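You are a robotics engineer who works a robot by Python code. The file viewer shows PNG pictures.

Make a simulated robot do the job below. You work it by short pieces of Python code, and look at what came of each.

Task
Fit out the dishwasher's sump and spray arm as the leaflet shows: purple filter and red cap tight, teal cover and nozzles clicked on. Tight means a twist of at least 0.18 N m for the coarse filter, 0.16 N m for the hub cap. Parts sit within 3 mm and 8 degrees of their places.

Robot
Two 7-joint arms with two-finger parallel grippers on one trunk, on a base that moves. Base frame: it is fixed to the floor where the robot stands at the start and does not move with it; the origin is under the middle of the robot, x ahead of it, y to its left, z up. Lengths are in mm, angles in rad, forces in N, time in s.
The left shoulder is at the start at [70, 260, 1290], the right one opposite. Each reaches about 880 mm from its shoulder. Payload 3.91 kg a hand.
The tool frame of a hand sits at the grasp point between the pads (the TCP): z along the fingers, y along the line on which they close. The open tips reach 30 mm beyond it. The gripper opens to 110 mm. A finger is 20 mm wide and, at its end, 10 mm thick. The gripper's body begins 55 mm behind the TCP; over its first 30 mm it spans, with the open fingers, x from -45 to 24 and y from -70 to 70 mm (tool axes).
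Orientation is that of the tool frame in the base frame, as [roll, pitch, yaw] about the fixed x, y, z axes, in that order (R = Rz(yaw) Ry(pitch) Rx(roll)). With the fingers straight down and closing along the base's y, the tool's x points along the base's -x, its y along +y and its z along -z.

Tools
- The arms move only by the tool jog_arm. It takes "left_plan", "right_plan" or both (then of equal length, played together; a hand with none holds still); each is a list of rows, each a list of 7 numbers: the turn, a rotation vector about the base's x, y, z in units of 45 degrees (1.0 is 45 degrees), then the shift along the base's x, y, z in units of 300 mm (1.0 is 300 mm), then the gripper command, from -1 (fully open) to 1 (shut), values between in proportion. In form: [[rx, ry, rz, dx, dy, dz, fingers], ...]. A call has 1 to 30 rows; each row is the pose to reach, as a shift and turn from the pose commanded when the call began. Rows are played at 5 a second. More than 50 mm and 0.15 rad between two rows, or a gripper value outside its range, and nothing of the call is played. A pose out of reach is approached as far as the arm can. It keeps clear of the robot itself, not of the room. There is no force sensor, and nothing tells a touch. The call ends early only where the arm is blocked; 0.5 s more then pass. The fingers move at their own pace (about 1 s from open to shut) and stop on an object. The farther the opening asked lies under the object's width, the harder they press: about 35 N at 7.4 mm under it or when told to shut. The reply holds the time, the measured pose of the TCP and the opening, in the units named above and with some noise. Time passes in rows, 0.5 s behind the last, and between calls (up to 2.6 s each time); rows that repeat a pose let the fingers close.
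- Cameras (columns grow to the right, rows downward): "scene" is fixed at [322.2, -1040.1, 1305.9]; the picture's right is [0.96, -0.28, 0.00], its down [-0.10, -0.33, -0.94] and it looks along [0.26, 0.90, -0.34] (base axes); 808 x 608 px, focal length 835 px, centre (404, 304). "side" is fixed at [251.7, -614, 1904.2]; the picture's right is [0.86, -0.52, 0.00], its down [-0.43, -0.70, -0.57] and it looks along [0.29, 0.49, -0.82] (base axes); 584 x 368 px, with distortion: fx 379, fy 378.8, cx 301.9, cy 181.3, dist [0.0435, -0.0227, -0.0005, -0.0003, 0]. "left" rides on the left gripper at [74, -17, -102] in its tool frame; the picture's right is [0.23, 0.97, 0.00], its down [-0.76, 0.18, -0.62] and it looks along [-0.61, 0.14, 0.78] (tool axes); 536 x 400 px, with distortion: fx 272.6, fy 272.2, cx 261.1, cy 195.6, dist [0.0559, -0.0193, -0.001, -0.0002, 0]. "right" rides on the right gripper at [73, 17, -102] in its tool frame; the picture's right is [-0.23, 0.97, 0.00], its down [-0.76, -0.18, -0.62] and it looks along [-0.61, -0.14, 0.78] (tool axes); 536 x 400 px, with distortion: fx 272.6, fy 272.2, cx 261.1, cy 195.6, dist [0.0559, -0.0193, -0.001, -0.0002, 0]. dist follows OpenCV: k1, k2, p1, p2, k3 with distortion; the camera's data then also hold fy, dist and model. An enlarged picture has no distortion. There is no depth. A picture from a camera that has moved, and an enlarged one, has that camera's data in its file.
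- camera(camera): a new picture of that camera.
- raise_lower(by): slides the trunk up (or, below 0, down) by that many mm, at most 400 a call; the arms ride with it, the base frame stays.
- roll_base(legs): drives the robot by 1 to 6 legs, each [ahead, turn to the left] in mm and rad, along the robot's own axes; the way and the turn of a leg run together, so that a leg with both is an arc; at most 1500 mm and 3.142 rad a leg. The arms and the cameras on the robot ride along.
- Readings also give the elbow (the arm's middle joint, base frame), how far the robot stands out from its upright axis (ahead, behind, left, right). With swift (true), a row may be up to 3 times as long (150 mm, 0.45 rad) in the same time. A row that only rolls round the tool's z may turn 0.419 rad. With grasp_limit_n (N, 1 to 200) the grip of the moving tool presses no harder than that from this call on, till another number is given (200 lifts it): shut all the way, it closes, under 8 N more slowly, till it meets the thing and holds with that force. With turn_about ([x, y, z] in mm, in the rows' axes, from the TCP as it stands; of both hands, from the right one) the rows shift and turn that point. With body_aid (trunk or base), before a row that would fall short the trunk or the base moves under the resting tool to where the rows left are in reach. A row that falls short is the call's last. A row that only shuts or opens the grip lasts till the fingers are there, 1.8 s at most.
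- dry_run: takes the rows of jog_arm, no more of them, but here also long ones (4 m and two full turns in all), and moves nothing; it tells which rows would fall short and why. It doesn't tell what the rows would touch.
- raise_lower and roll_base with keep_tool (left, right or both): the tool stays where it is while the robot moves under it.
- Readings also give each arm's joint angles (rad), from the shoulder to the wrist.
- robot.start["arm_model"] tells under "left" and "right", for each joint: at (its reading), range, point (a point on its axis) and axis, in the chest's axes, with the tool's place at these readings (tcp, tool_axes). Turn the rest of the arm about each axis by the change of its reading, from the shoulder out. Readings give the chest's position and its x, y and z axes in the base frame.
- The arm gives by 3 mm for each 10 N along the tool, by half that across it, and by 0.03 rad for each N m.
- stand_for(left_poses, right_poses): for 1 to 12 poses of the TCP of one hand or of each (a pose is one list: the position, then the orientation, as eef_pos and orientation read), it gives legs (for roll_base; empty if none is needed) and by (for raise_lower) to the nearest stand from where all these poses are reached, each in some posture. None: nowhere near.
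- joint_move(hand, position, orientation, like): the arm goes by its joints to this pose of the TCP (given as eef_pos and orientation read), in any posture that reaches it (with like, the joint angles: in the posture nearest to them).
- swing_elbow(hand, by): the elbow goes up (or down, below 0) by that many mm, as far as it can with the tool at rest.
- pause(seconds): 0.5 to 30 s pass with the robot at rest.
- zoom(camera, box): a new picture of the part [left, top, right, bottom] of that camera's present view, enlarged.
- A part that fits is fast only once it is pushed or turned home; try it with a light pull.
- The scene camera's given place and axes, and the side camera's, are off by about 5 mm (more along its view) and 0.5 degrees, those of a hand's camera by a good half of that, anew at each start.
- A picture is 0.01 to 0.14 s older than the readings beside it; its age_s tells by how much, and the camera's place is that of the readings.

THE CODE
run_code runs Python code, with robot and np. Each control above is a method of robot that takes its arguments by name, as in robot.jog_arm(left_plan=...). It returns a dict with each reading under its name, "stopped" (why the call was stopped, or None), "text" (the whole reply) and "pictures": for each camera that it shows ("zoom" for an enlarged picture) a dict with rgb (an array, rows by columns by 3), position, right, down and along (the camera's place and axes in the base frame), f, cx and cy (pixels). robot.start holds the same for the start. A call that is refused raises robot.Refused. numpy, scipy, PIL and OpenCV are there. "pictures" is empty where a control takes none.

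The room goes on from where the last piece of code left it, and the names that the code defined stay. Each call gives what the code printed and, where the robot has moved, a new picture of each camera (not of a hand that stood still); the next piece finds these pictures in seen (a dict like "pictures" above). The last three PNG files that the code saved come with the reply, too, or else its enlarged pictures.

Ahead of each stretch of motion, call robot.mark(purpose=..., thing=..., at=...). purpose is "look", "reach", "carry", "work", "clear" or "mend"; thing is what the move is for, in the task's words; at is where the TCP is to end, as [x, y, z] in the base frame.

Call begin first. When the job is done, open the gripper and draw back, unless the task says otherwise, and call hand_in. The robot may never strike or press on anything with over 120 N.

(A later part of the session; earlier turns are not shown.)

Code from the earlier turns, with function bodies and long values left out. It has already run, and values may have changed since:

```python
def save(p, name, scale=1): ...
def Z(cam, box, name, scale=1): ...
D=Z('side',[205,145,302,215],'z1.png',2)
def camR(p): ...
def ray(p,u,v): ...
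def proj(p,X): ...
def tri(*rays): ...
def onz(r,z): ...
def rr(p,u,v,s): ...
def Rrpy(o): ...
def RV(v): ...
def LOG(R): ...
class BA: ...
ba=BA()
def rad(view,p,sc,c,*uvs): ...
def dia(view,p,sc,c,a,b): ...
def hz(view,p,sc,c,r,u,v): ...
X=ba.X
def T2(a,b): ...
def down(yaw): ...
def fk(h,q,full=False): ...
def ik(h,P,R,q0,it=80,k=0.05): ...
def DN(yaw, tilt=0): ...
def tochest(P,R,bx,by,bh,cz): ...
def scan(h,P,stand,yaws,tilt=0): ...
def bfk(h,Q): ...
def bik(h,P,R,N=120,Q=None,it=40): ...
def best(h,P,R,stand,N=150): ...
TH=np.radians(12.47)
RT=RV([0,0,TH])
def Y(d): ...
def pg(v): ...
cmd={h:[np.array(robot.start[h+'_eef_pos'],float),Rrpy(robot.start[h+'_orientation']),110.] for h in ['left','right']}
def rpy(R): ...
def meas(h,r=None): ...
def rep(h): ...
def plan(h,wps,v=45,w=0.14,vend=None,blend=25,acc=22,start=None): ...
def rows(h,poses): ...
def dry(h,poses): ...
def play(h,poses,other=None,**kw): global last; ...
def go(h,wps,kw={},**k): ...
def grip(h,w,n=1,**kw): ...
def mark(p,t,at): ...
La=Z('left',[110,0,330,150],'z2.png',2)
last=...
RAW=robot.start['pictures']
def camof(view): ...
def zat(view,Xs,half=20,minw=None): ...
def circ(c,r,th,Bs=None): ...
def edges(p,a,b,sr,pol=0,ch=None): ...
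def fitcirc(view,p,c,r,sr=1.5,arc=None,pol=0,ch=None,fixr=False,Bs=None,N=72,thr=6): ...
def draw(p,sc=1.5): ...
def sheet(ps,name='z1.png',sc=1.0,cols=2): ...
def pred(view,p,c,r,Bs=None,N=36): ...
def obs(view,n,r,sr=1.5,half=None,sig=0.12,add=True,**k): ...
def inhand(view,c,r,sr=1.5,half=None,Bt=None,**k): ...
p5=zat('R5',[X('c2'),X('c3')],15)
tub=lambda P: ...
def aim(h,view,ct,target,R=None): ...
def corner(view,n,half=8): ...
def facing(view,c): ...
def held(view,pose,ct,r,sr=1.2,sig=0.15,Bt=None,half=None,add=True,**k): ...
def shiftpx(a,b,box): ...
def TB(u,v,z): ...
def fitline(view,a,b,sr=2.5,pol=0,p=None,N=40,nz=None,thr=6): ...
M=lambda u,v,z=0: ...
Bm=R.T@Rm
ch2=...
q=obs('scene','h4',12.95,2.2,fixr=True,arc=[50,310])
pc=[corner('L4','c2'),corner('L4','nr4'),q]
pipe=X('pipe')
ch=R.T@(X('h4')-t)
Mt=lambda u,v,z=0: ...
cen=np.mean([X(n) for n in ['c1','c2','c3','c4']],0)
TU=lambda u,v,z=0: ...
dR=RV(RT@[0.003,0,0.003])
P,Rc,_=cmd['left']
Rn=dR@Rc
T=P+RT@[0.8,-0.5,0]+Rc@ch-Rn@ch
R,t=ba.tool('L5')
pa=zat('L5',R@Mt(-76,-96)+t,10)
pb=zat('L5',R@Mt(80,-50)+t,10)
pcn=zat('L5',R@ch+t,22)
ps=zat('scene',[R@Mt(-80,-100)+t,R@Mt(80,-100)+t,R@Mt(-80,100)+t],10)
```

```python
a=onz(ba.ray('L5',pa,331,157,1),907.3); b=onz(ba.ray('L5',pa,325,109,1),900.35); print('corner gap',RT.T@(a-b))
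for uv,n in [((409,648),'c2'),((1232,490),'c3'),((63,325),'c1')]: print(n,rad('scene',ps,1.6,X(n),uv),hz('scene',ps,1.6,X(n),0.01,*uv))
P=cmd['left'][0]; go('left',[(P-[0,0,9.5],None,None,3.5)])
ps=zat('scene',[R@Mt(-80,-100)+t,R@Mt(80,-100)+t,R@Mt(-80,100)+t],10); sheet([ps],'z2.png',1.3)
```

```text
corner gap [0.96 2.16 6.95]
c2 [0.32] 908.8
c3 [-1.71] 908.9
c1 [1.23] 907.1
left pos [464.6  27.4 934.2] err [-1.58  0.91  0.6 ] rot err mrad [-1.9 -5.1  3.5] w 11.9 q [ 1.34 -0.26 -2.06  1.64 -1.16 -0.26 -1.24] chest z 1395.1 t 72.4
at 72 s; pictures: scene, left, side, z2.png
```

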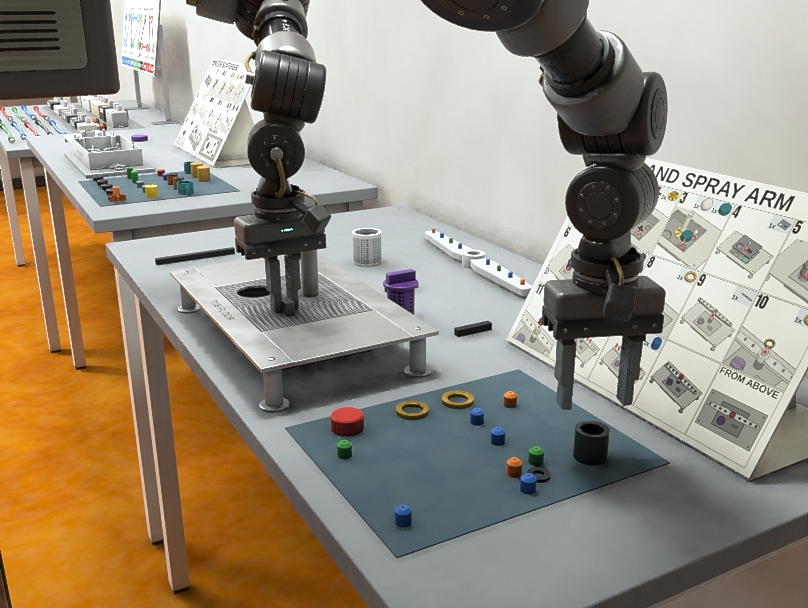

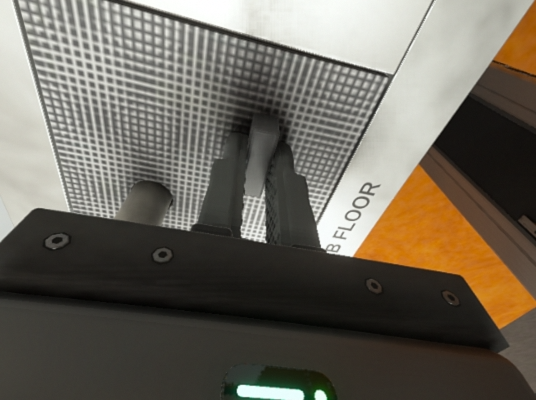

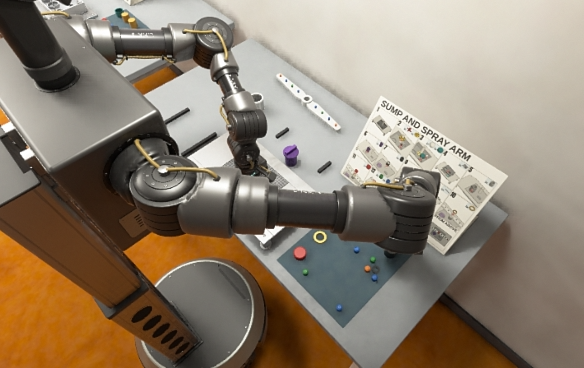

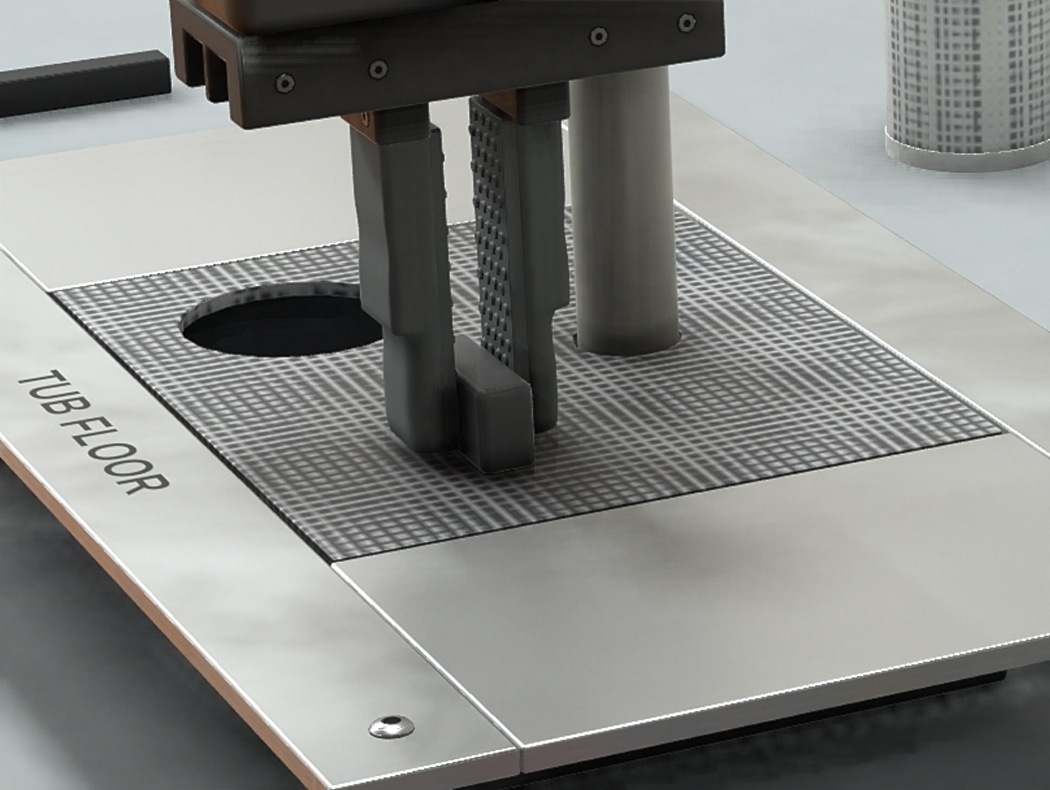

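```python
P=cmd['left'][0].copy(); mark('clear','mesh filter plate',[P[0],P[1],1035]); grip('left',24)
fine=X('fine'); Rf=DN(Y(100))
pl=plan('left',[([P[0],P[1],1040],None,30),([fine[0]-20,fine[1]-30,1035],Rf,74),([fine[0],fine[1],948],)],blend=40)
if dry('left',pl):
    mark('reach','fine filter',[fine[0],fine[1],917]); play('left',pl)
    ba.addpose('L6','left',last)
    p1=obs('L6','fine',21.7,2,pol=1,half=36); p2=obs('scene','fine',21.7,1.5,pol=1,half=40)
    f=fitcirc('L6',p1,X('fine'),27,1.5,pol=-1); print(f)
    for n in ['p0','p1','p2','p3']: print(n,ba.proj('L6',RAW['left'],X(n)))
    sheet([p1],sc=1.3); 
    ba.val['x:bh']=X('ring')*[1,1,0]+[0,0,900.3]; q=obs('scene','bh',28.5,2,add=False,pol=1); q2=obs('side','bh',28.5,2,add=False,pol=1); sheet([q,q2],'z2.png',0.8)
    print('ring',fitcirc('L1',La,X('ring'),27.5,1,pol=1),fitcirc('side',D,X('ring'),27.5,1,pol=1),X('ring'))
```

```text
left pos [465.7  27.5 931.9] err [-0.48  1.01 -1.7 ] rot err mrad [-1.9 -5.1  3.5] w 24.5 q [ 1.33 -0.26 -2.06  1.64 -1.15 -0.26 -1.24] chest z 1394.9 t 73.2 
dry 16 every row is in reach
left pos [672.2 405.4 946.2] err [-0.81  1.76 -1.8 ] rot err mrad [-4.  -3.4 -6.4] w 74.4 q [ 1.46  0.31 -2.2   1.03 -0.93  0.23 -2.14] chest z 1399.6 t 76.9 
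L6 fine d [0.79 0.86 0.  ] r 22.0 inl 1.0
scene fine d [0.51 1.38 0.  ] r 21.73 inl 0.86
{'c': array([673.81, 404.48, 897.86]), 'r': np.float64(27.07), 'inl': 0.99, 'uv': array([262.66, 200.14])}
p0 [[-41.35  95.04]]
p1 [[-48.41  32.95]]
p2 [[-55.79 -47.79]]
p3 [[ -56.5  -147.08]]
scene bh d [0.21 0.39 0.  ] r 27.45 inl 0.71
side bh d [-6.43  6.91  0.  ] r 38.87 inl 0.1
ring {'c': array([437.82, 124.06, 862.37]), 'r': np.float64(29.02), 'inl': 0.94, 'uv': array([257.99, 109.69])} {'c': array([436.97, 123.15, 862.37]), 'r': np.float64(27.68), 'inl': 0.58, 'uv': array([182.81, 193.48])} [436.67 123.67 862.37]
at 77 s; pictures: scene, left, side, z1.png, z2.png
```

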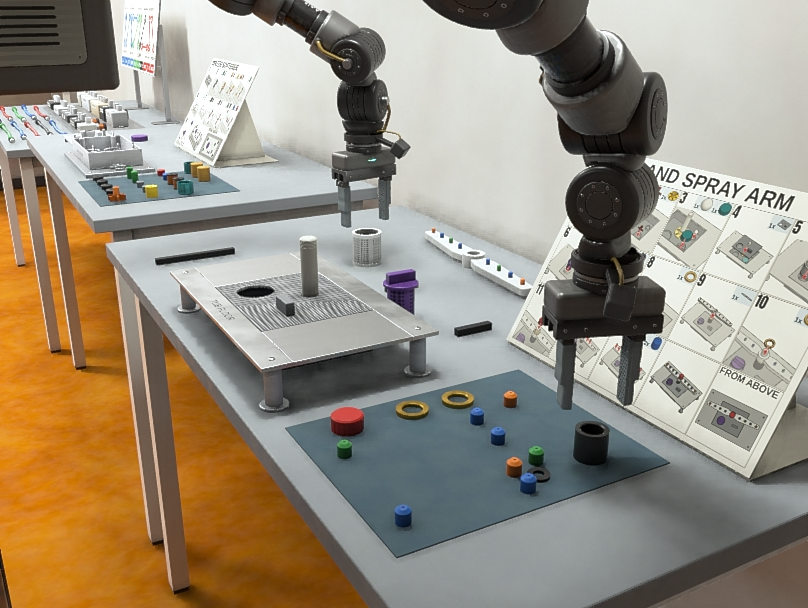

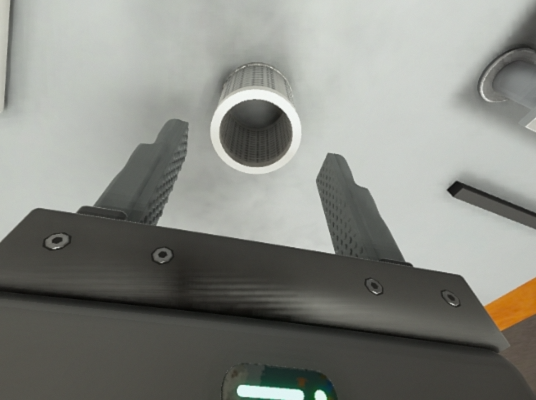

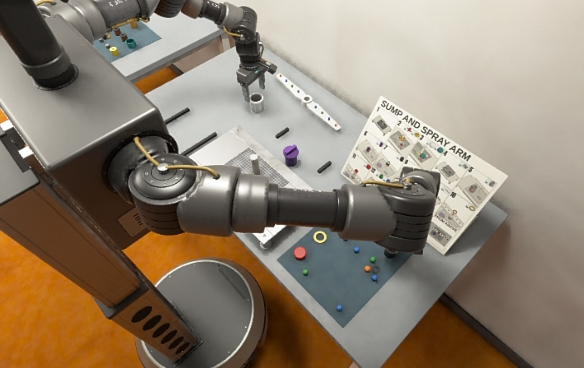

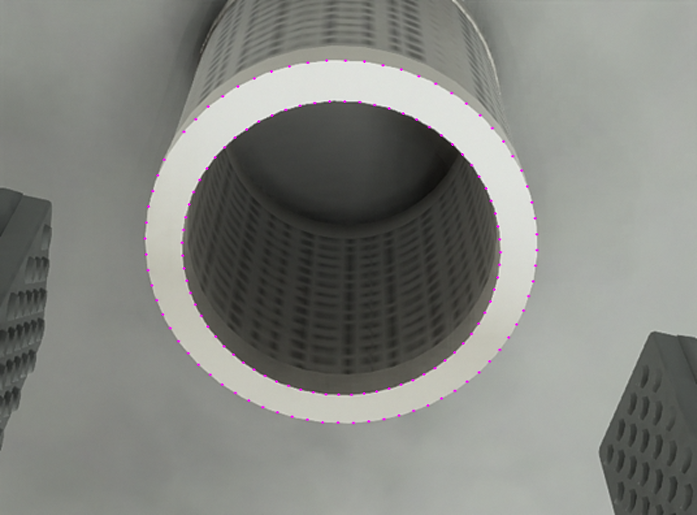

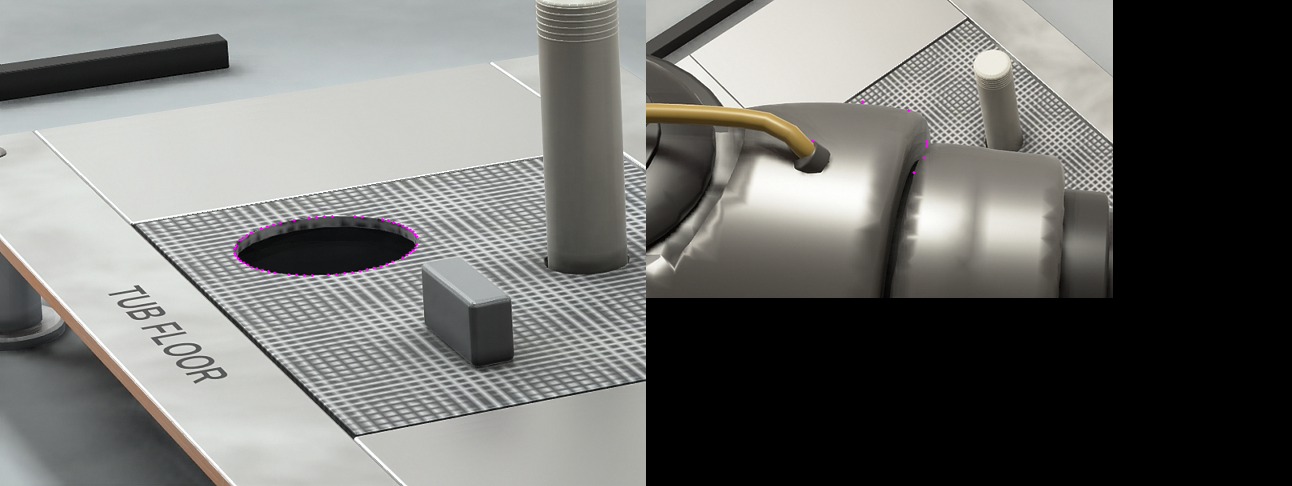

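```python
ba.solve(); ba.show('fine','L6'); fine=X('fine')
Rg=RV(-LOG(ba.tool('L6')[0]@cmd['left'][1].T)*[1,1,0])@Rf
T=aim('left','L6',[0,0,20],fine,Rg)
go('left',[(T,Rg,66)],v=14); grip('left',0)
ba.addpose('L7','left',last); R,t=ba.tool('L7'); ce=R.T@(fine-t); print(ce); Bt=R.T.copy()
cf,p1=inhand('L7',[ce[0],0,ce[2]],22,sr=1.5,pol=1,half=32)
bh=X('ring')*[1,1,0]+[0,0,900.3]; Rq=RV([0,0,np.radians(-10)])@Rg; fb=cf-58*Bt[:,2]
Tq=bh+[0,0,14]-Rq@fb; P=cmd['left'][0]
pl=plan('left',[([P[0],P[1],1010],),([Tq[0],Tq[1],1018],Rq),(Tq,None,None,15)],blend=35,v=40)
pl2=plan('left',[(Tq+[0,0,-62],)],start=pl[-1])
if dry('left',pl+pl2):
    mark('carry','fine filter',Tq-[0,0,60]); play('left',pl)
    ba.addpose('L8','left',last); R,t=ba.tool('L8')
    cf2,p2=inhand('L8',cf,22,sr=1.5,pol=1,half=32)
    p3=obs('L8','bh',27.55,2,arc=[-75,75],pol=1,half=34,fixr=True,add=False); pred('L8',p3,R@fb+t,27,R@Bt)
    p4=zat('scene',bh+[0,0,35],45); pred('scene',p4,R@fb+t,27,R@Bt); pred('scene',p4,R@cf+t,27,R@Bt); pred('scene',p4,bh,27.55)
    sheet([p3,p4],sc=1.2)
```

```text
rms 0.46 worst [(('R0', 'teal'), np.float64(2.6)), (('pose', 'R14'), np.float64(2.3)), (('pose', 'L4'), np.float64(-1.9)), (('side', 'mNR'), np.float64(1.8)), (('side', 'teal'), np.float64(-1.8)), (('side', 'sp'), np.float64(1.7))]
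x:fine [673.45 404.   898.24] +- [0.4  0.61 0.47]
p:L6 [-0.44 -0.32 -0.02 -0.13  0.17 -0.01] +- [0.46 0.54 0.66 1.99 1.99 2.  ]
left pos [673.5 404.  919.2] err [-1.2   1.44 -0.86] rot err mrad [-4.5 -5.1 -1.4] w 66.3 q [ 1.4   0.27 -2.22  0.93 -0.9   0.24 -2.17] chest z 1399.6 t 78.2 
left pos [673.4 404.3 919.1] err [-1.3   1.74 -0.96] rot err mrad [-2.6 -4.3 -1.4] w 52.7 q [ 1.4   0.27 -2.22  0.93 -0.9   0.24 -2.17] chest z 1399.6 t 79.5 
[ 0.32  0.1  20.86]
in hand [-0.61  0.24 20.86] r 22.05 inl 1.0
dry 19 every row is in reach
left pos [435.9 125.7 991.8] err [-1.52  2.73 -1.35] rot err mrad [-0.6 -2.1  4.1] w 52.7 q [ 1.48 -0.02 -2.03  2.07 -1.21 -0.3  -1.08] chest z 1394.3 t 82.9 
in hand [-0.59  0.21 20.86] r 22.05 inl 1.0
L8 bh d [-0.42  0.87  0.  ] r 27.55 inl 0.88
at 83 s; pictures: scene, left, side, z1.png
```

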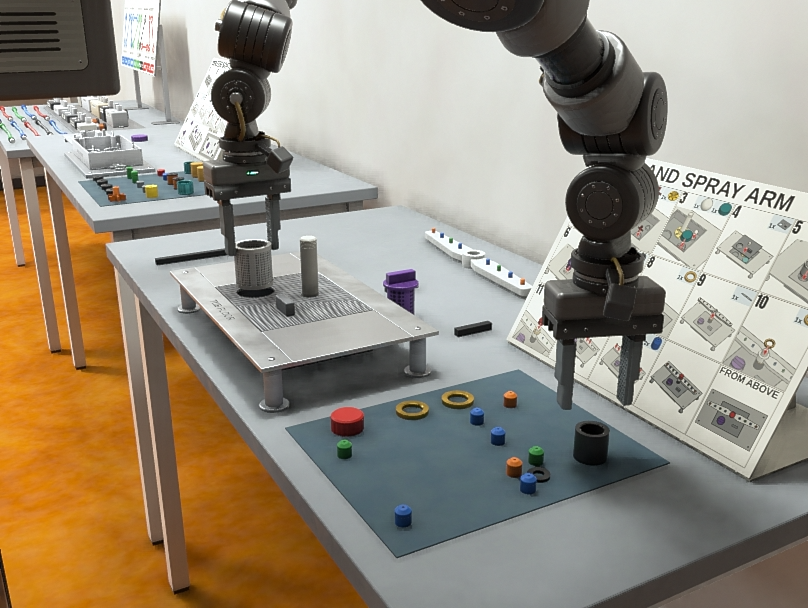

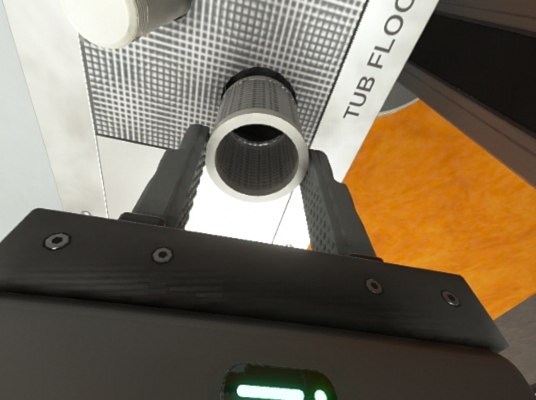

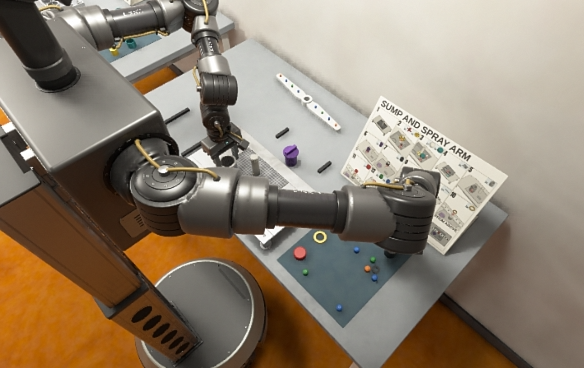

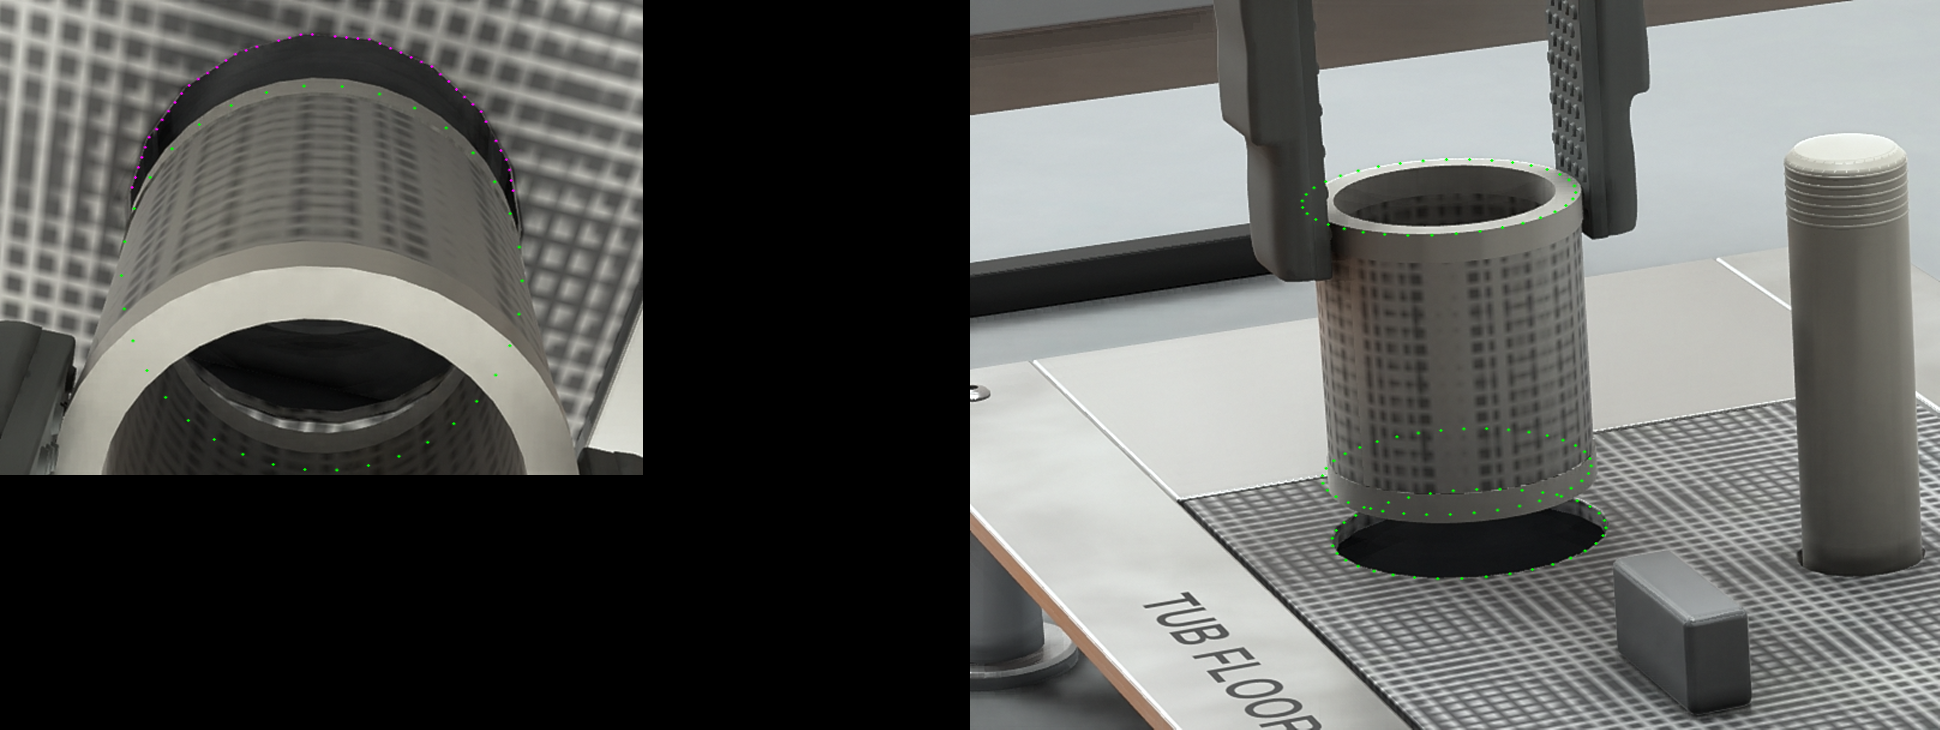

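```python
R,t=ba.tool('L8'); ba.val['x:ft8']=R@cf2+t; ba.val['x:fb8']=R@(cf2-60*Bt[:,2])+t
ba.zg['tub'].append('bh')
obs('L8','ft8',22.05,1.2,pol=1,half=32); obs('scene','ft8',22.0,1.5,pol=1,fixr=True)
q1=obs('L8','fb8',27,1.5,arc=[-55,55],pol=-1,fixr=True,half=32); q2=obs('scene','fb8',27,1.5,arc=[-88,88],fixr=True)
obs('L8','bh',27.55,2,arc=[-75,75],pol=1,half=34,fixr=True); obs('scene','bh',27.55,1.2,arc=[-110,110],pol=1,fixr=True)
q3=obs('L8','pipe',9.4,1.5,half=14,pol=-1,fixr=True,add=False)
ba.solve(); ba.show('L8','ft8','fb8','bh','ring','left')
print('bottom-hole',X('fb8')-X('bh'),'top-bottom',X('ft8')-X('fb8'))
sheet([q1,q2,q3],cols=3,sc=0.8)
```

```text
L8 ft8 d [-0.    0.02  0.  ] r 22.08 inl 0.99
scene ft8 d [1.13 0.7  0.  ] r 22.0 inl 0.96
L8 fb8 d [ 0.17 -0.31  0.  ] r 27 inl 1.0
scene fb8 d [1.15 0.21 0.  ] r 27 inl 0.78
L8 bh d [-0.42  0.87  0.  ] r 27.55 inl 0.88
scene bh d [0.37 0.73 0.  ] r 27.55 inl 0.84
L8 pipe d [-1.    1.04  0.  ] r 9.4 inl 0.24
rms 0.45 worst [(('R0', 'teal'), np.float64(2.6)), (('pose', 'R14'), np.float64(2.3)), (('pose', 'L4'), np.float64(-2.0)), (('side', 'mNR'), np.float64(1.8)), (('side', 'teal'), np.float64(-1.8)), (('cam', 'right'), np.float64(-1.7))]
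c:left [ 1.98  0.28 -1.5   1.71  1.01 -5.48] +- [0.31 0.29 0.38 1.59 1.63 1.3 ]
x:ring [436.73 123.83 862.41] +- [0.44 0.46 0.97]
x:bh [436.97 124.2  900.4 ] +- [0.25 0.58 0.35]
p:L8 [ 0.67 -0.19 -0.3  -0.03  0.06 -0.01] +- [0.32 0.53 0.63 1.96 1.77 2.  ]
x:ft8 [436.46 125.71 971.37] +- [0.25 0.68 0.38]
x:fb8 [436.44 125.71 911.31] +- [0.25 0.62 0.39]
bottom-hole [-0.53  1.51 10.91] top-bottom [ 0.02 -0.   60.06]
at 83 s; pictures: z1.png
```

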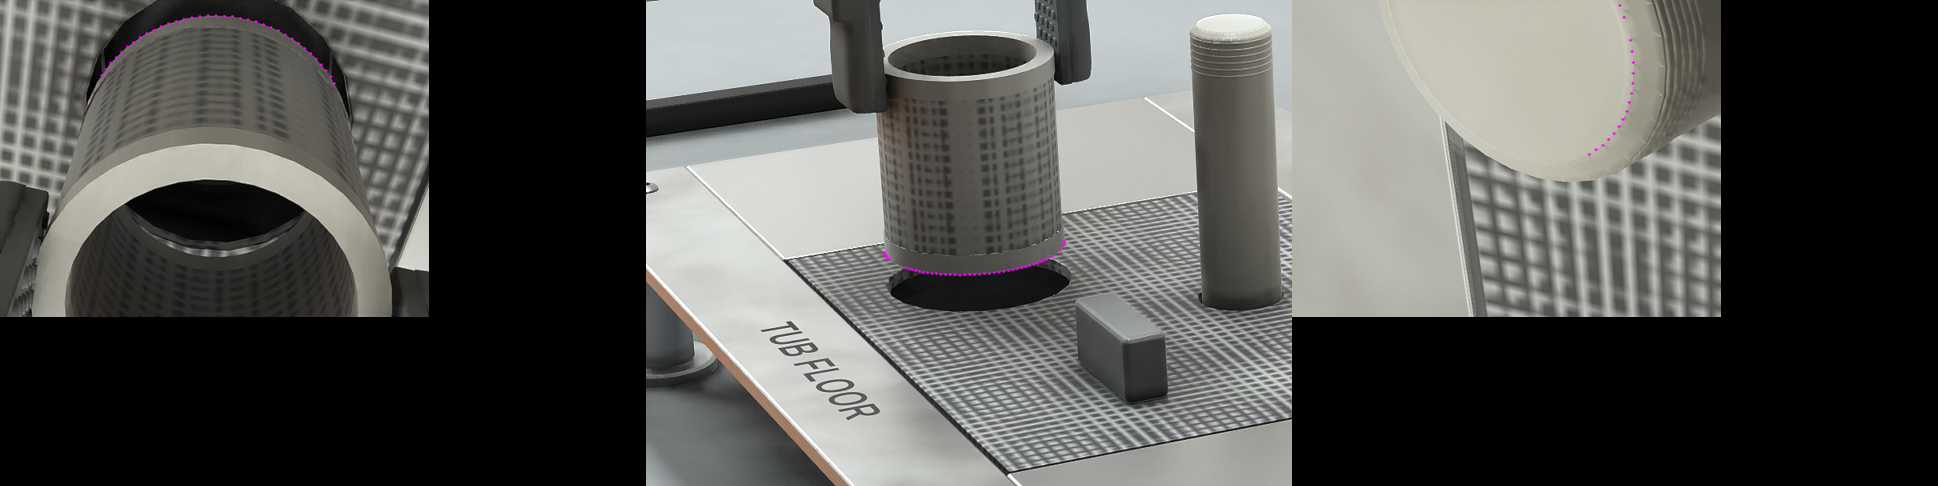

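```python
d=X('bh')-X('fb8'); P=cmd['left'][0]
go('left',[(P+[d[0],d[1],-8.5],None,None,4)])
ba.addpose('L9','left',last); R8,t8=ba.tool('L8'); fb=R8.T@(X('fb8')-t8); R,t=ba.tool('L9'); ba.val['x:fb9']=R@fb+t
q1=obs('L9','fb9',27,1.5,arc=[-55,55],pol=-1,fixr=True,half=32); q2=obs('scene','fb9',27,1.5,arc=[-88,88],fixr=True)
q1=obs('L9','bh',27.55,1.5,arc=[-55,55],pol=1,half=34,fixr=True)
ba.extra.append(lambda v,a=fb.copy():((lambda R,t:R.T@(v['x:fb9']-t))(*ba.tool('L9',v))-(lambda R,t:R.T@(v['x:fb8']-t))(*ba.tool('L8',v)))/0.05)
ba.solve(); print('bottom-hole',X('fb9')-X('bh'))
sheet([q1,q2],sc=1)
```

```text
left pos [435.6 123.  984.4] err [-2.35  1.54 -0.25] rot err mrad [-0.2 -4.1  4.1] w 52.7 q [ 1.46 -0.02 -2.04  2.05 -1.2  -0.31 -1.09] chest z 1394.3 t 83.9 
L9 fb9 d [-0.07  0.12  0.  ] r 27 inl 0.97
scene fb9 d [ 1.25 -1.65  0.  ] r 27 inl 0.98
L9 bh d [-1.67 -0.33  0.  ] r 27.55 inl 0.92
rms 0.46 worst [(('R0', 'teal'), np.float64(2.6)), (('pose', 'R14'), np.float64(2.4)), (('pose', 'L4'), np.float64(-2.2)), (('side', 'mNR'), np.float64(1.8)), (('pose', 'L9'), np.float64(1.8)), (('side', 'teal'), np.float64(-1.8))]
bottom-hole [ 0.14 -0.3   3.05]
at 84 s; pictures: scene, left, side, z1.png
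```

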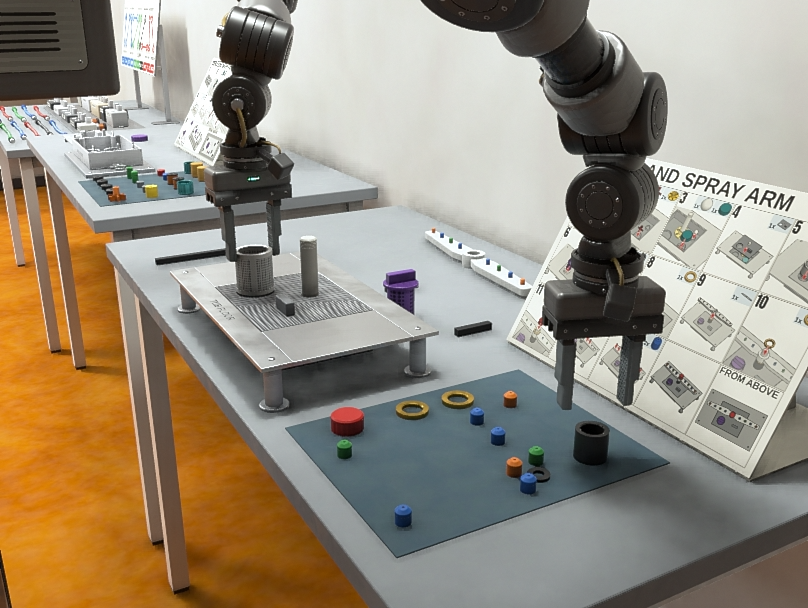

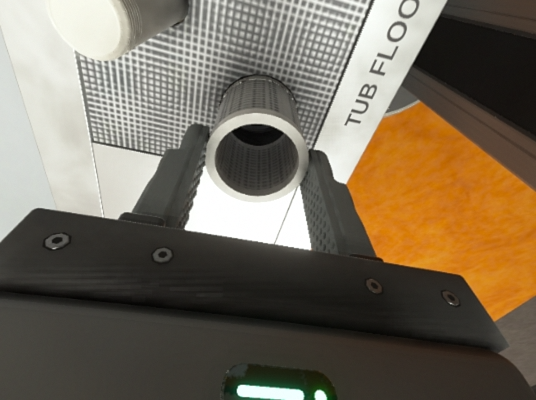

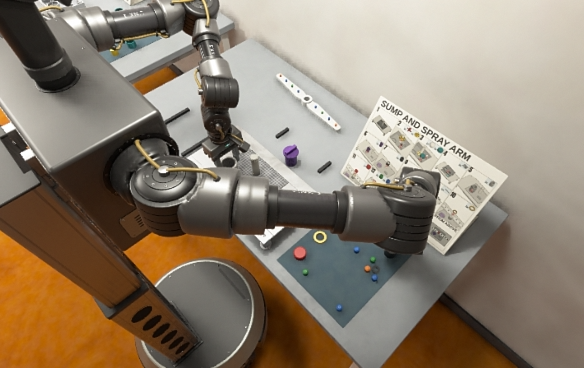

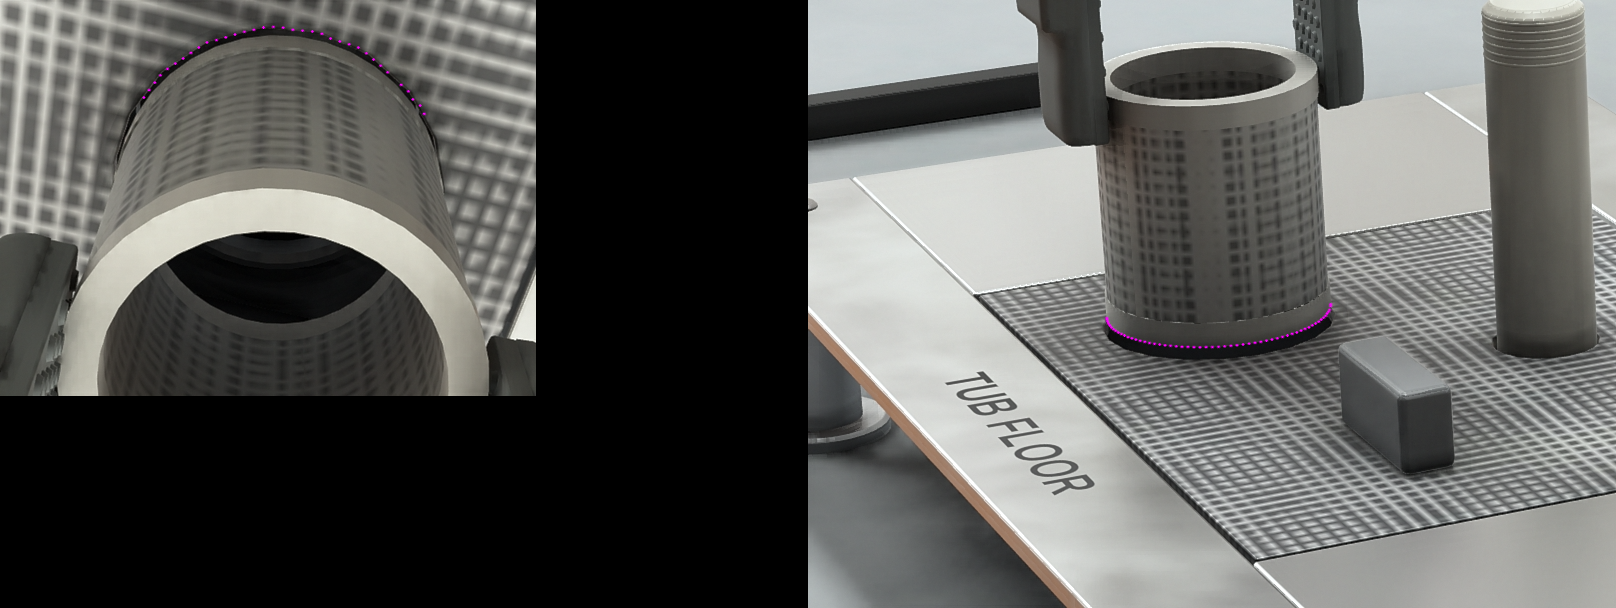

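```python
P=cmd['left'][0]+[-0.1,0.2,0]
def lag(h): return meas(h)[0][2]-cmd[h][0][2]
go('left',[(P-[0,0,8],None,None,3.5)],vend=3.5)
if lag('left')<1.2:
    go('left',[(P-[0,0,38]+[-0.1,-0.1,0],None,None,12),(P-[0,0,49.6]+[-0.1,-0.1,0],None,None,4)],blend=1)
ba.addpose('tmp','left',last); R,t=ba.tool('tmp'); print('bottom',R@fb+t)
ba.val['x:ftS']=X('bh')*[1,1,0]+[0,0,914]; q=obs('scene','ftS',22,2.5,pol=1,fixr=True,add=False,half=40); del ba.val['x:ftS']; sheet([q],sc=0.9)
```

```text
left pos [436.1 123.  975.4] err [-1.75  1.34 -1.25] rot err mrad [-0.6 -2.1  4.1] w 52.7 q [ 1.44 -0.02 -2.05  2.03 -1.19 -0.33 -1.11] chest z 1394.3 t 84.8 
left pos [437.9 123.7 933.4] err [ 0.15  2.14 -1.65] rot err mrad [ 1.8 -3.7  5.1] w 52.7 q [ 1.35 -0.02 -2.1   1.93 -1.15 -0.38 -1.21] chest z 1394.4 t 86.2 
bottom [437.89 124.09 853.22]
scene ftS d [0.47 1.2  0.  ] r 22 inl 0.74
at 86 s; pictures: scene, left, side, z1.png
```

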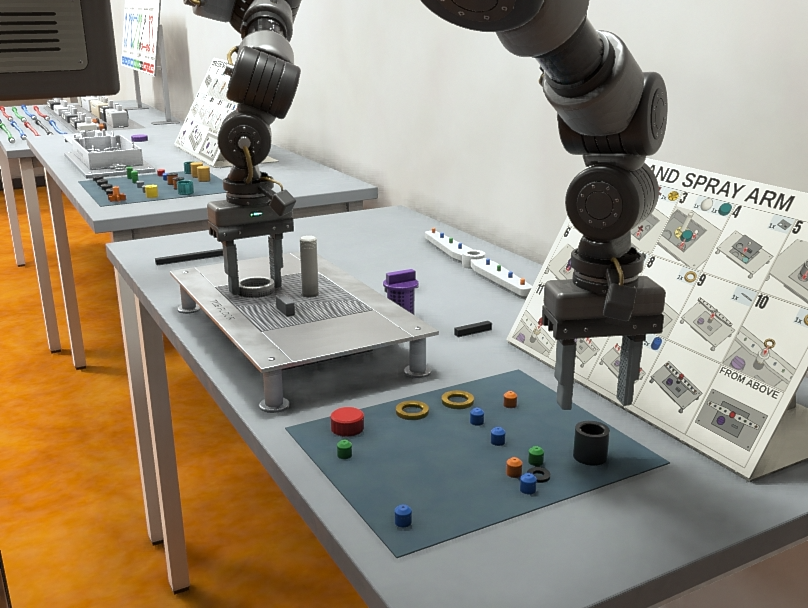

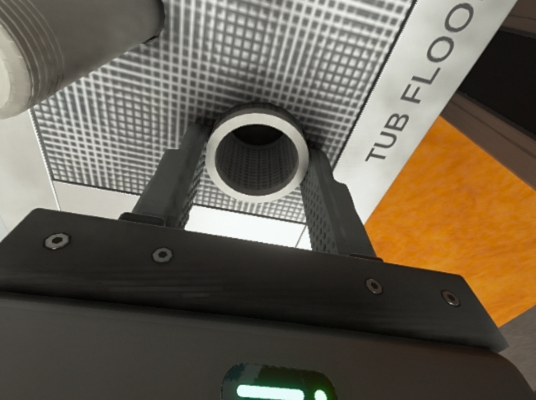

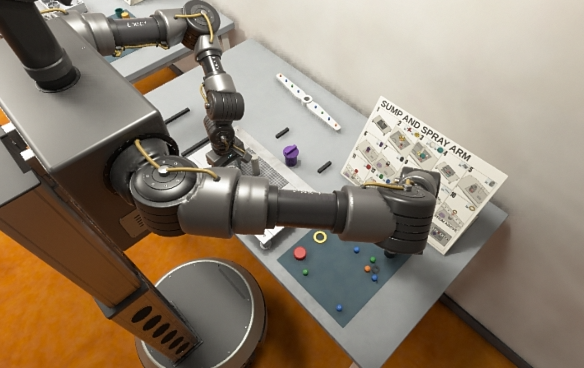

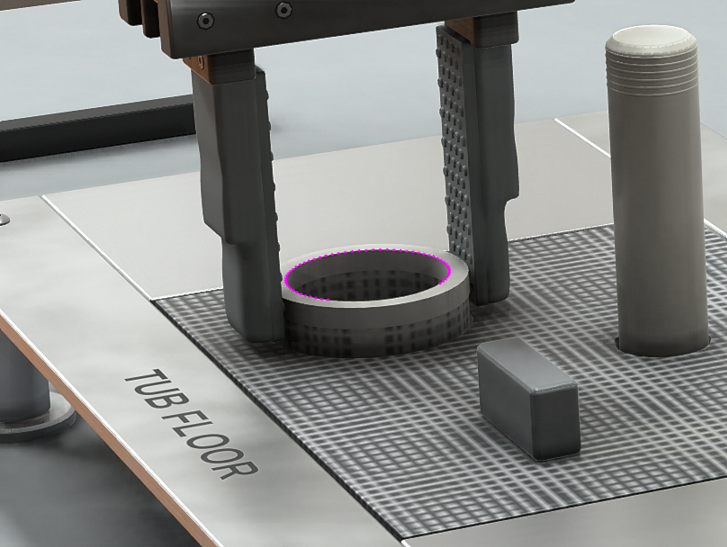

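```python
P=cmd['left'][0].copy(); mark('clear','fine filter',[P[0],P[1],1035]); grip('left',64)
pu=np.array([652.5,107.5,915.]); Ru=DN(Y(180))
pl=plan('left',[([P[0],P[1],1040],None,64),([pu[0]-30,pu[1]+5,1045],Ru,40),([pu[0],pu[1],965],)],blend=35)
if dry('left',pl):
    mark('reach','purple coarse filter',[pu[0],pu[1],932]); play('left',pl)
    ba.addpose('L10','left',last)
    p1=zat('L10',pu-[0,0,10],36); p2=zat('scene',pu-[0,0,38],45)
    sheet([p1],sc=1.6); sheet([p2],'z2.png',1.3)
```

```text
left pos [437.7 123.3 933.3] err [-0.05  1.74 -1.75] rot err mrad [ 1.8 -3.7 -0.9] w 63.6 q [ 1.35 -0.02 -2.1   1.93 -1.15 -0.38 -1.21] chest z 1394.3 t 87.0 
dry 18 every row is in reach
left pos [652.7 110.2 964.2] err [ 0.2  2.7 -0.8] rot err mrad [ 3.9 -1.2 -2.6] w 40.0 q [ 1.42 -0.17 -2.04  1.05 -1.11  0.08 -0.29] chest z 1401.3 t 91.3
at 91 s; pictures: scene, left, side, z1.png, z2.png
```

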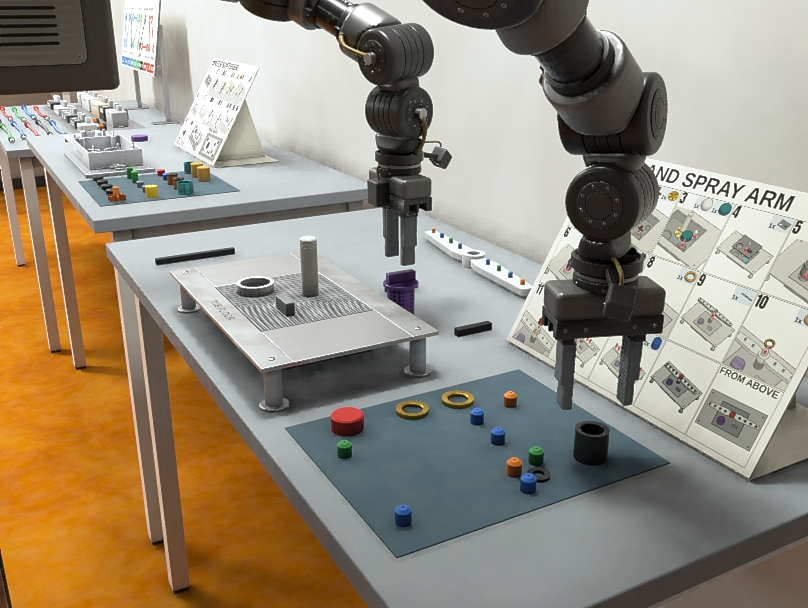

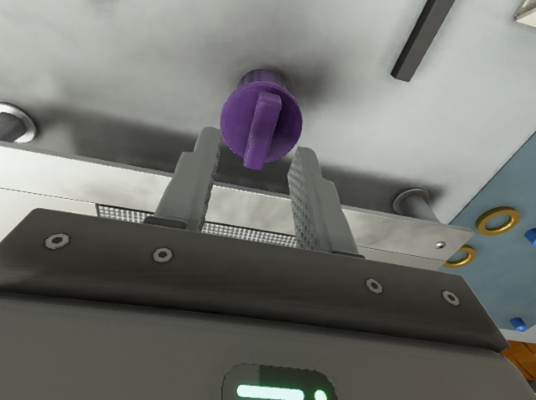

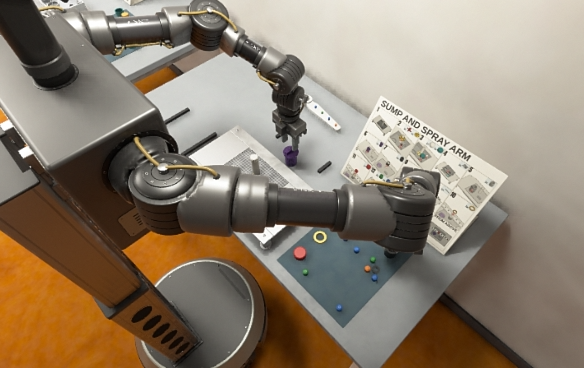

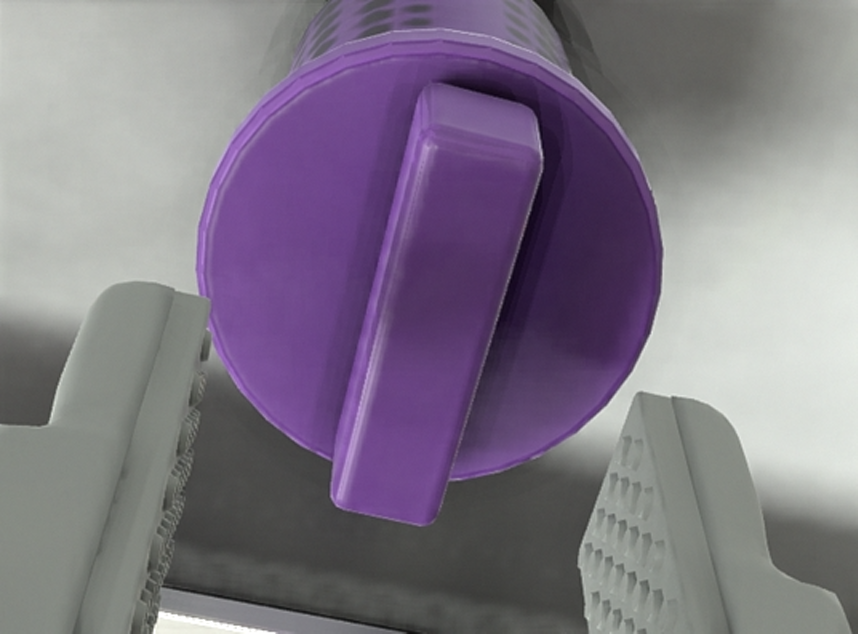

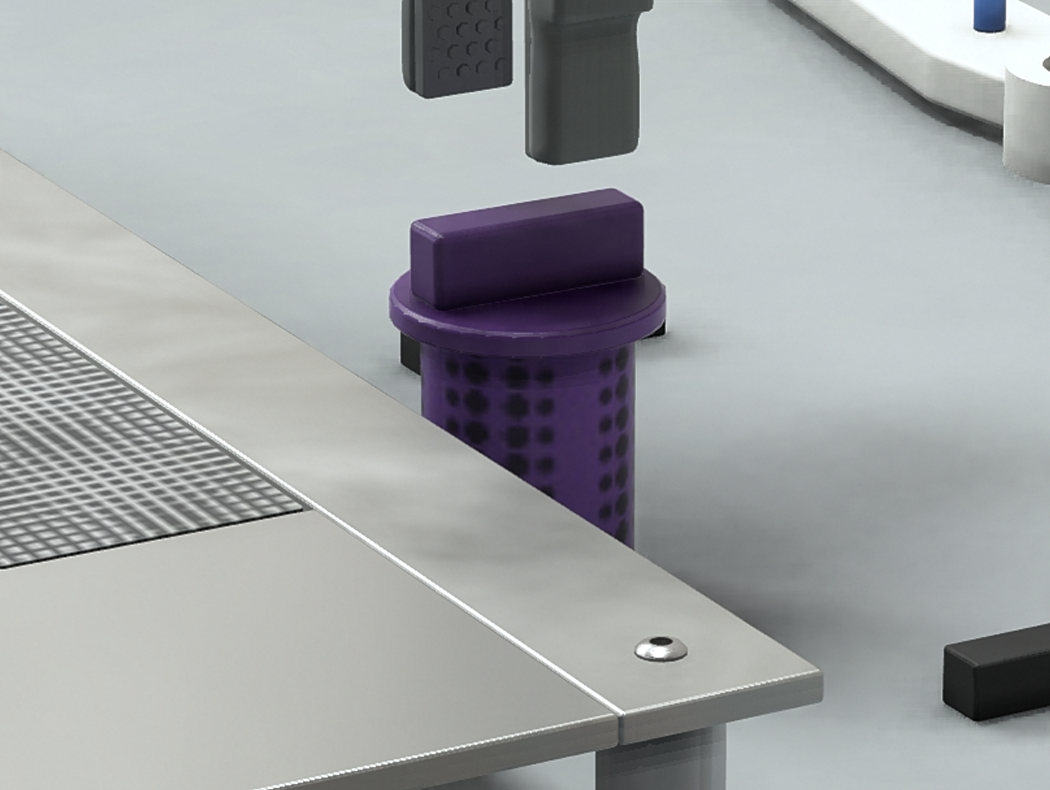

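```python
ba.add('L10',p1,1.6,dict(ha=(421,138),hb=(543,157),hc=(331,503),hd=(438,527)),sig=3)
ba.add('scene',p2,1.3,dict(hc=(411,221),hd=(436,237),ha=(617,187),hb=(644,201)),sig=2)
ba.zg['ph']=['ha','hb','hc','hd']
obs('L10','w2',19.45,2.5,pol=-1,ch=[1,0,-0.5],sig=0.25); obs('L10','b1',1.4,2.5,add=False)
ba.solve(); ba.show('L10','ph')
pu=np.mean([X(n) for n in ba.zg['ph']],0); e=X('ha')+X('hb')-X('hc')-X('hd'); au=np.arctan2(e[1],e[0]); print(pu,np.degrees(au-TH),np.linalg.norm(e)/2,np.linalg.norm(X('ha')-X('hb')))
print('lid dia',dia('scene',p2,1.3,pu,(389,305),(666,295)),'body',dia('scene',p2,1.3,pu,(421,400),(634,400)),rad('scene',p2,1.3,pu,(389,305),(666,295),(421,400),(634,400)),'lid bottom',hz('scene',p2,1.3,pu,27,530,356),'lid top',hz('scene',p2,1.3,pu,26,530,334))
print(fitcirc('L10',p1,pu*[1,1,0]+[0,0,899.5],27,1.2,arc=[60,130,230,300]))
```

```text
L10 w2 d [1.35 1.26 0.  ] r 19.38 inl 0.97
L10 b1 no fit
rms 0.47 worst [(('R0', 'teal'), np.float64(2.6)), (('pose', 'R14'), np.float64(2.3)), (('pose', 'L4'), np.float64(-2.2)), (('scene', 'ha'), np.float64(-1.9)), (('pose', 'L9'), np.float64(1.9)), (('side', 'mNR'), np.float64(1.9))]
p:L10 [-0.39  0.09  0.51 -0.42  0.59 -1.16] +- [0.42 0.61 0.56 1.69 1.95 1.44]
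z:ph [915.15] +- [0.39]
[652.84 108.19 915.15] -0.6928214182546817 44.69300087030743 11.895234921728173
lid dia 53.8 body 41.6 [-27.02  26.8  -20.97  20.65] lid bottom 895.0 lid top 899.1
{'c': array([653.18, 108.44, 899.5 ]), 'r': np.float64(26.82), 'inl': 0.89, 'uv': array([268.27, 175.98])}
at 91 s; pictures: 289_zoom.png, 290_zoom.png
```

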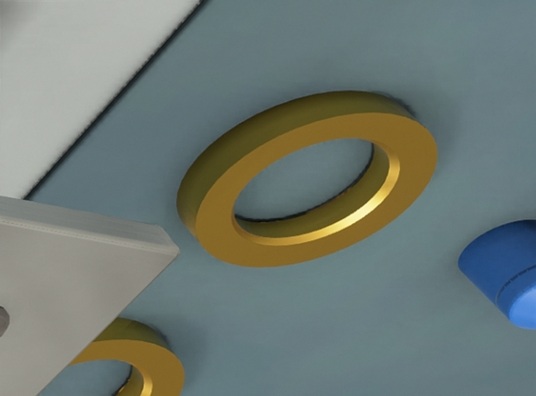

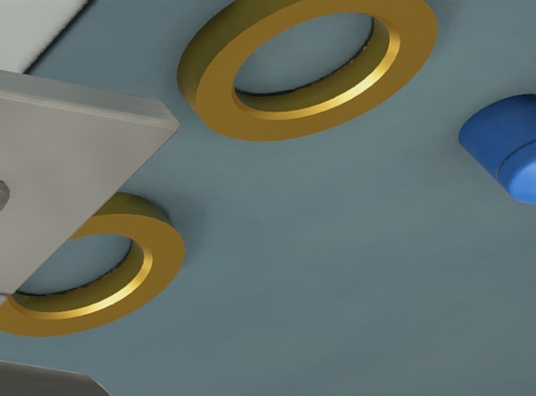

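```python
pu=np.array([652.95,108.3,899.5]); Eg=LOG(ba.tool('L10')[0]@cmd['left'][1].T); Rg=RV(-Eg*[0.7,0.7,1])@DN(au+np.pi)
T=aim('left','L10',[0,0,32.2],pu,Rg)
go('left',[(T,Rg,28)],v=14); grip('left',0)
ba.addpose('L11','left',last); R,t=ba.tool('L11'); ce=R.T@(pu-t); print(ce); Bt=R.T.copy()
cp,p1=inhand('L11',[ce[0],0,ce[2]],26.85,sr=1.2,half=32,arc=[-50,50],fixr=True)
ps=zat('scene',pu,45); pred('scene',ps,pu,27); sheet([p1,ps],sc=0.9)
fc=np.array([437.1,124.2,914.2]); pb=cp-61.2*Bt[:,2]
Rs=RV([0,0,np.radians(130)])@Rg; Tq=fc+[0,0,10]-Rs@pb; P=cmd['left'][0]
pl=plan('left',[([P[0],P[1],1000],),(P*0.45+Tq*0.55+[0,45,0]-[0,0,P[2]*.45+Tq[2]*.55-1085],RV([0,0,np.radians(80)])@Rg),([Tq[0],Tq[1],1070],Rs),(Tq,None,None,15)],blend=35,v=40)
for p in pl: print(p[0].round(),round(np.linalg.norm((p[0]-pipe)[:2])),round(p[0][2]-93.4),end=' | ')
Td=Tq-[0,0,66]
pl2=plan('left',[(Td,)]+[(Td,RV([0,0,-np.radians(a)])@Rs) for a in (100,200,300)],start=pl[-1],w=0.4)
dry('left',pl+pl2)
```

```text
left pos [652.  107.4 930.6] err [-1.13  1.92 -1.39] rot err mrad [7.9 0.8 5.6] w 27.5 q [ 1.35 -0.21 -2.09  0.93 -1.07  0.09 -0.34] chest z 1401.3 t 92.3 
left pos [652.1 107.3 930.7] err [-1.03  1.82 -1.29] rot err mrad [ 8.5  2.9 -3.4] w 11.9 q [ 1.36 -0.22 -2.09  0.93 -1.07  0.1  -0.35] chest z 1401.3 t 93.1 
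[ 1.1 -0.6 31.2]
in hand [ 1.56 -0.3  31.2 ] r 26.85 inl 0.79
[653. 105. 949.] 143 855 | [652. 106. 983.] 143 890 | [ 646.  109. 1005.] 136 911 | [ 634.  114. 1014.] 126 920 | [ 622.  120. 1022.] 116 929 | [ 610.  125. 1031.] 106 937 | [ 599.  131. 1039.] 98 946 | [ 587.  136. 1048.] 90 954 | [ 575.  142. 1056.] 84 963 | [ 563.  147. 1065.] 79 971 | [ 551.  153. 1073.] 77 980 | [ 539.  157. 1081.] 75 988 | [ 525.  156. 1083.] 70 990 | [ 510.  151. 1081.] 63 988 | [ 495.  145. 1079.] 60 985 | [ 479.  139. 1076.] 60 983 | [ 464.  133. 1074.] 66 981 | [ 449.  127. 1072.] 74 978 | [ 441.  124. 1065.] 79 972 | [ 439.  123. 1056.] 81 962 | [ 438.  123. 1043.] 81 949 | [ 438.  123. 1028.] 81 934 | [ 438.  123. 1017.] 81 923 | dry 40 every row is in reach
at 93 s; pictures: scene, left, side, z1.png
```

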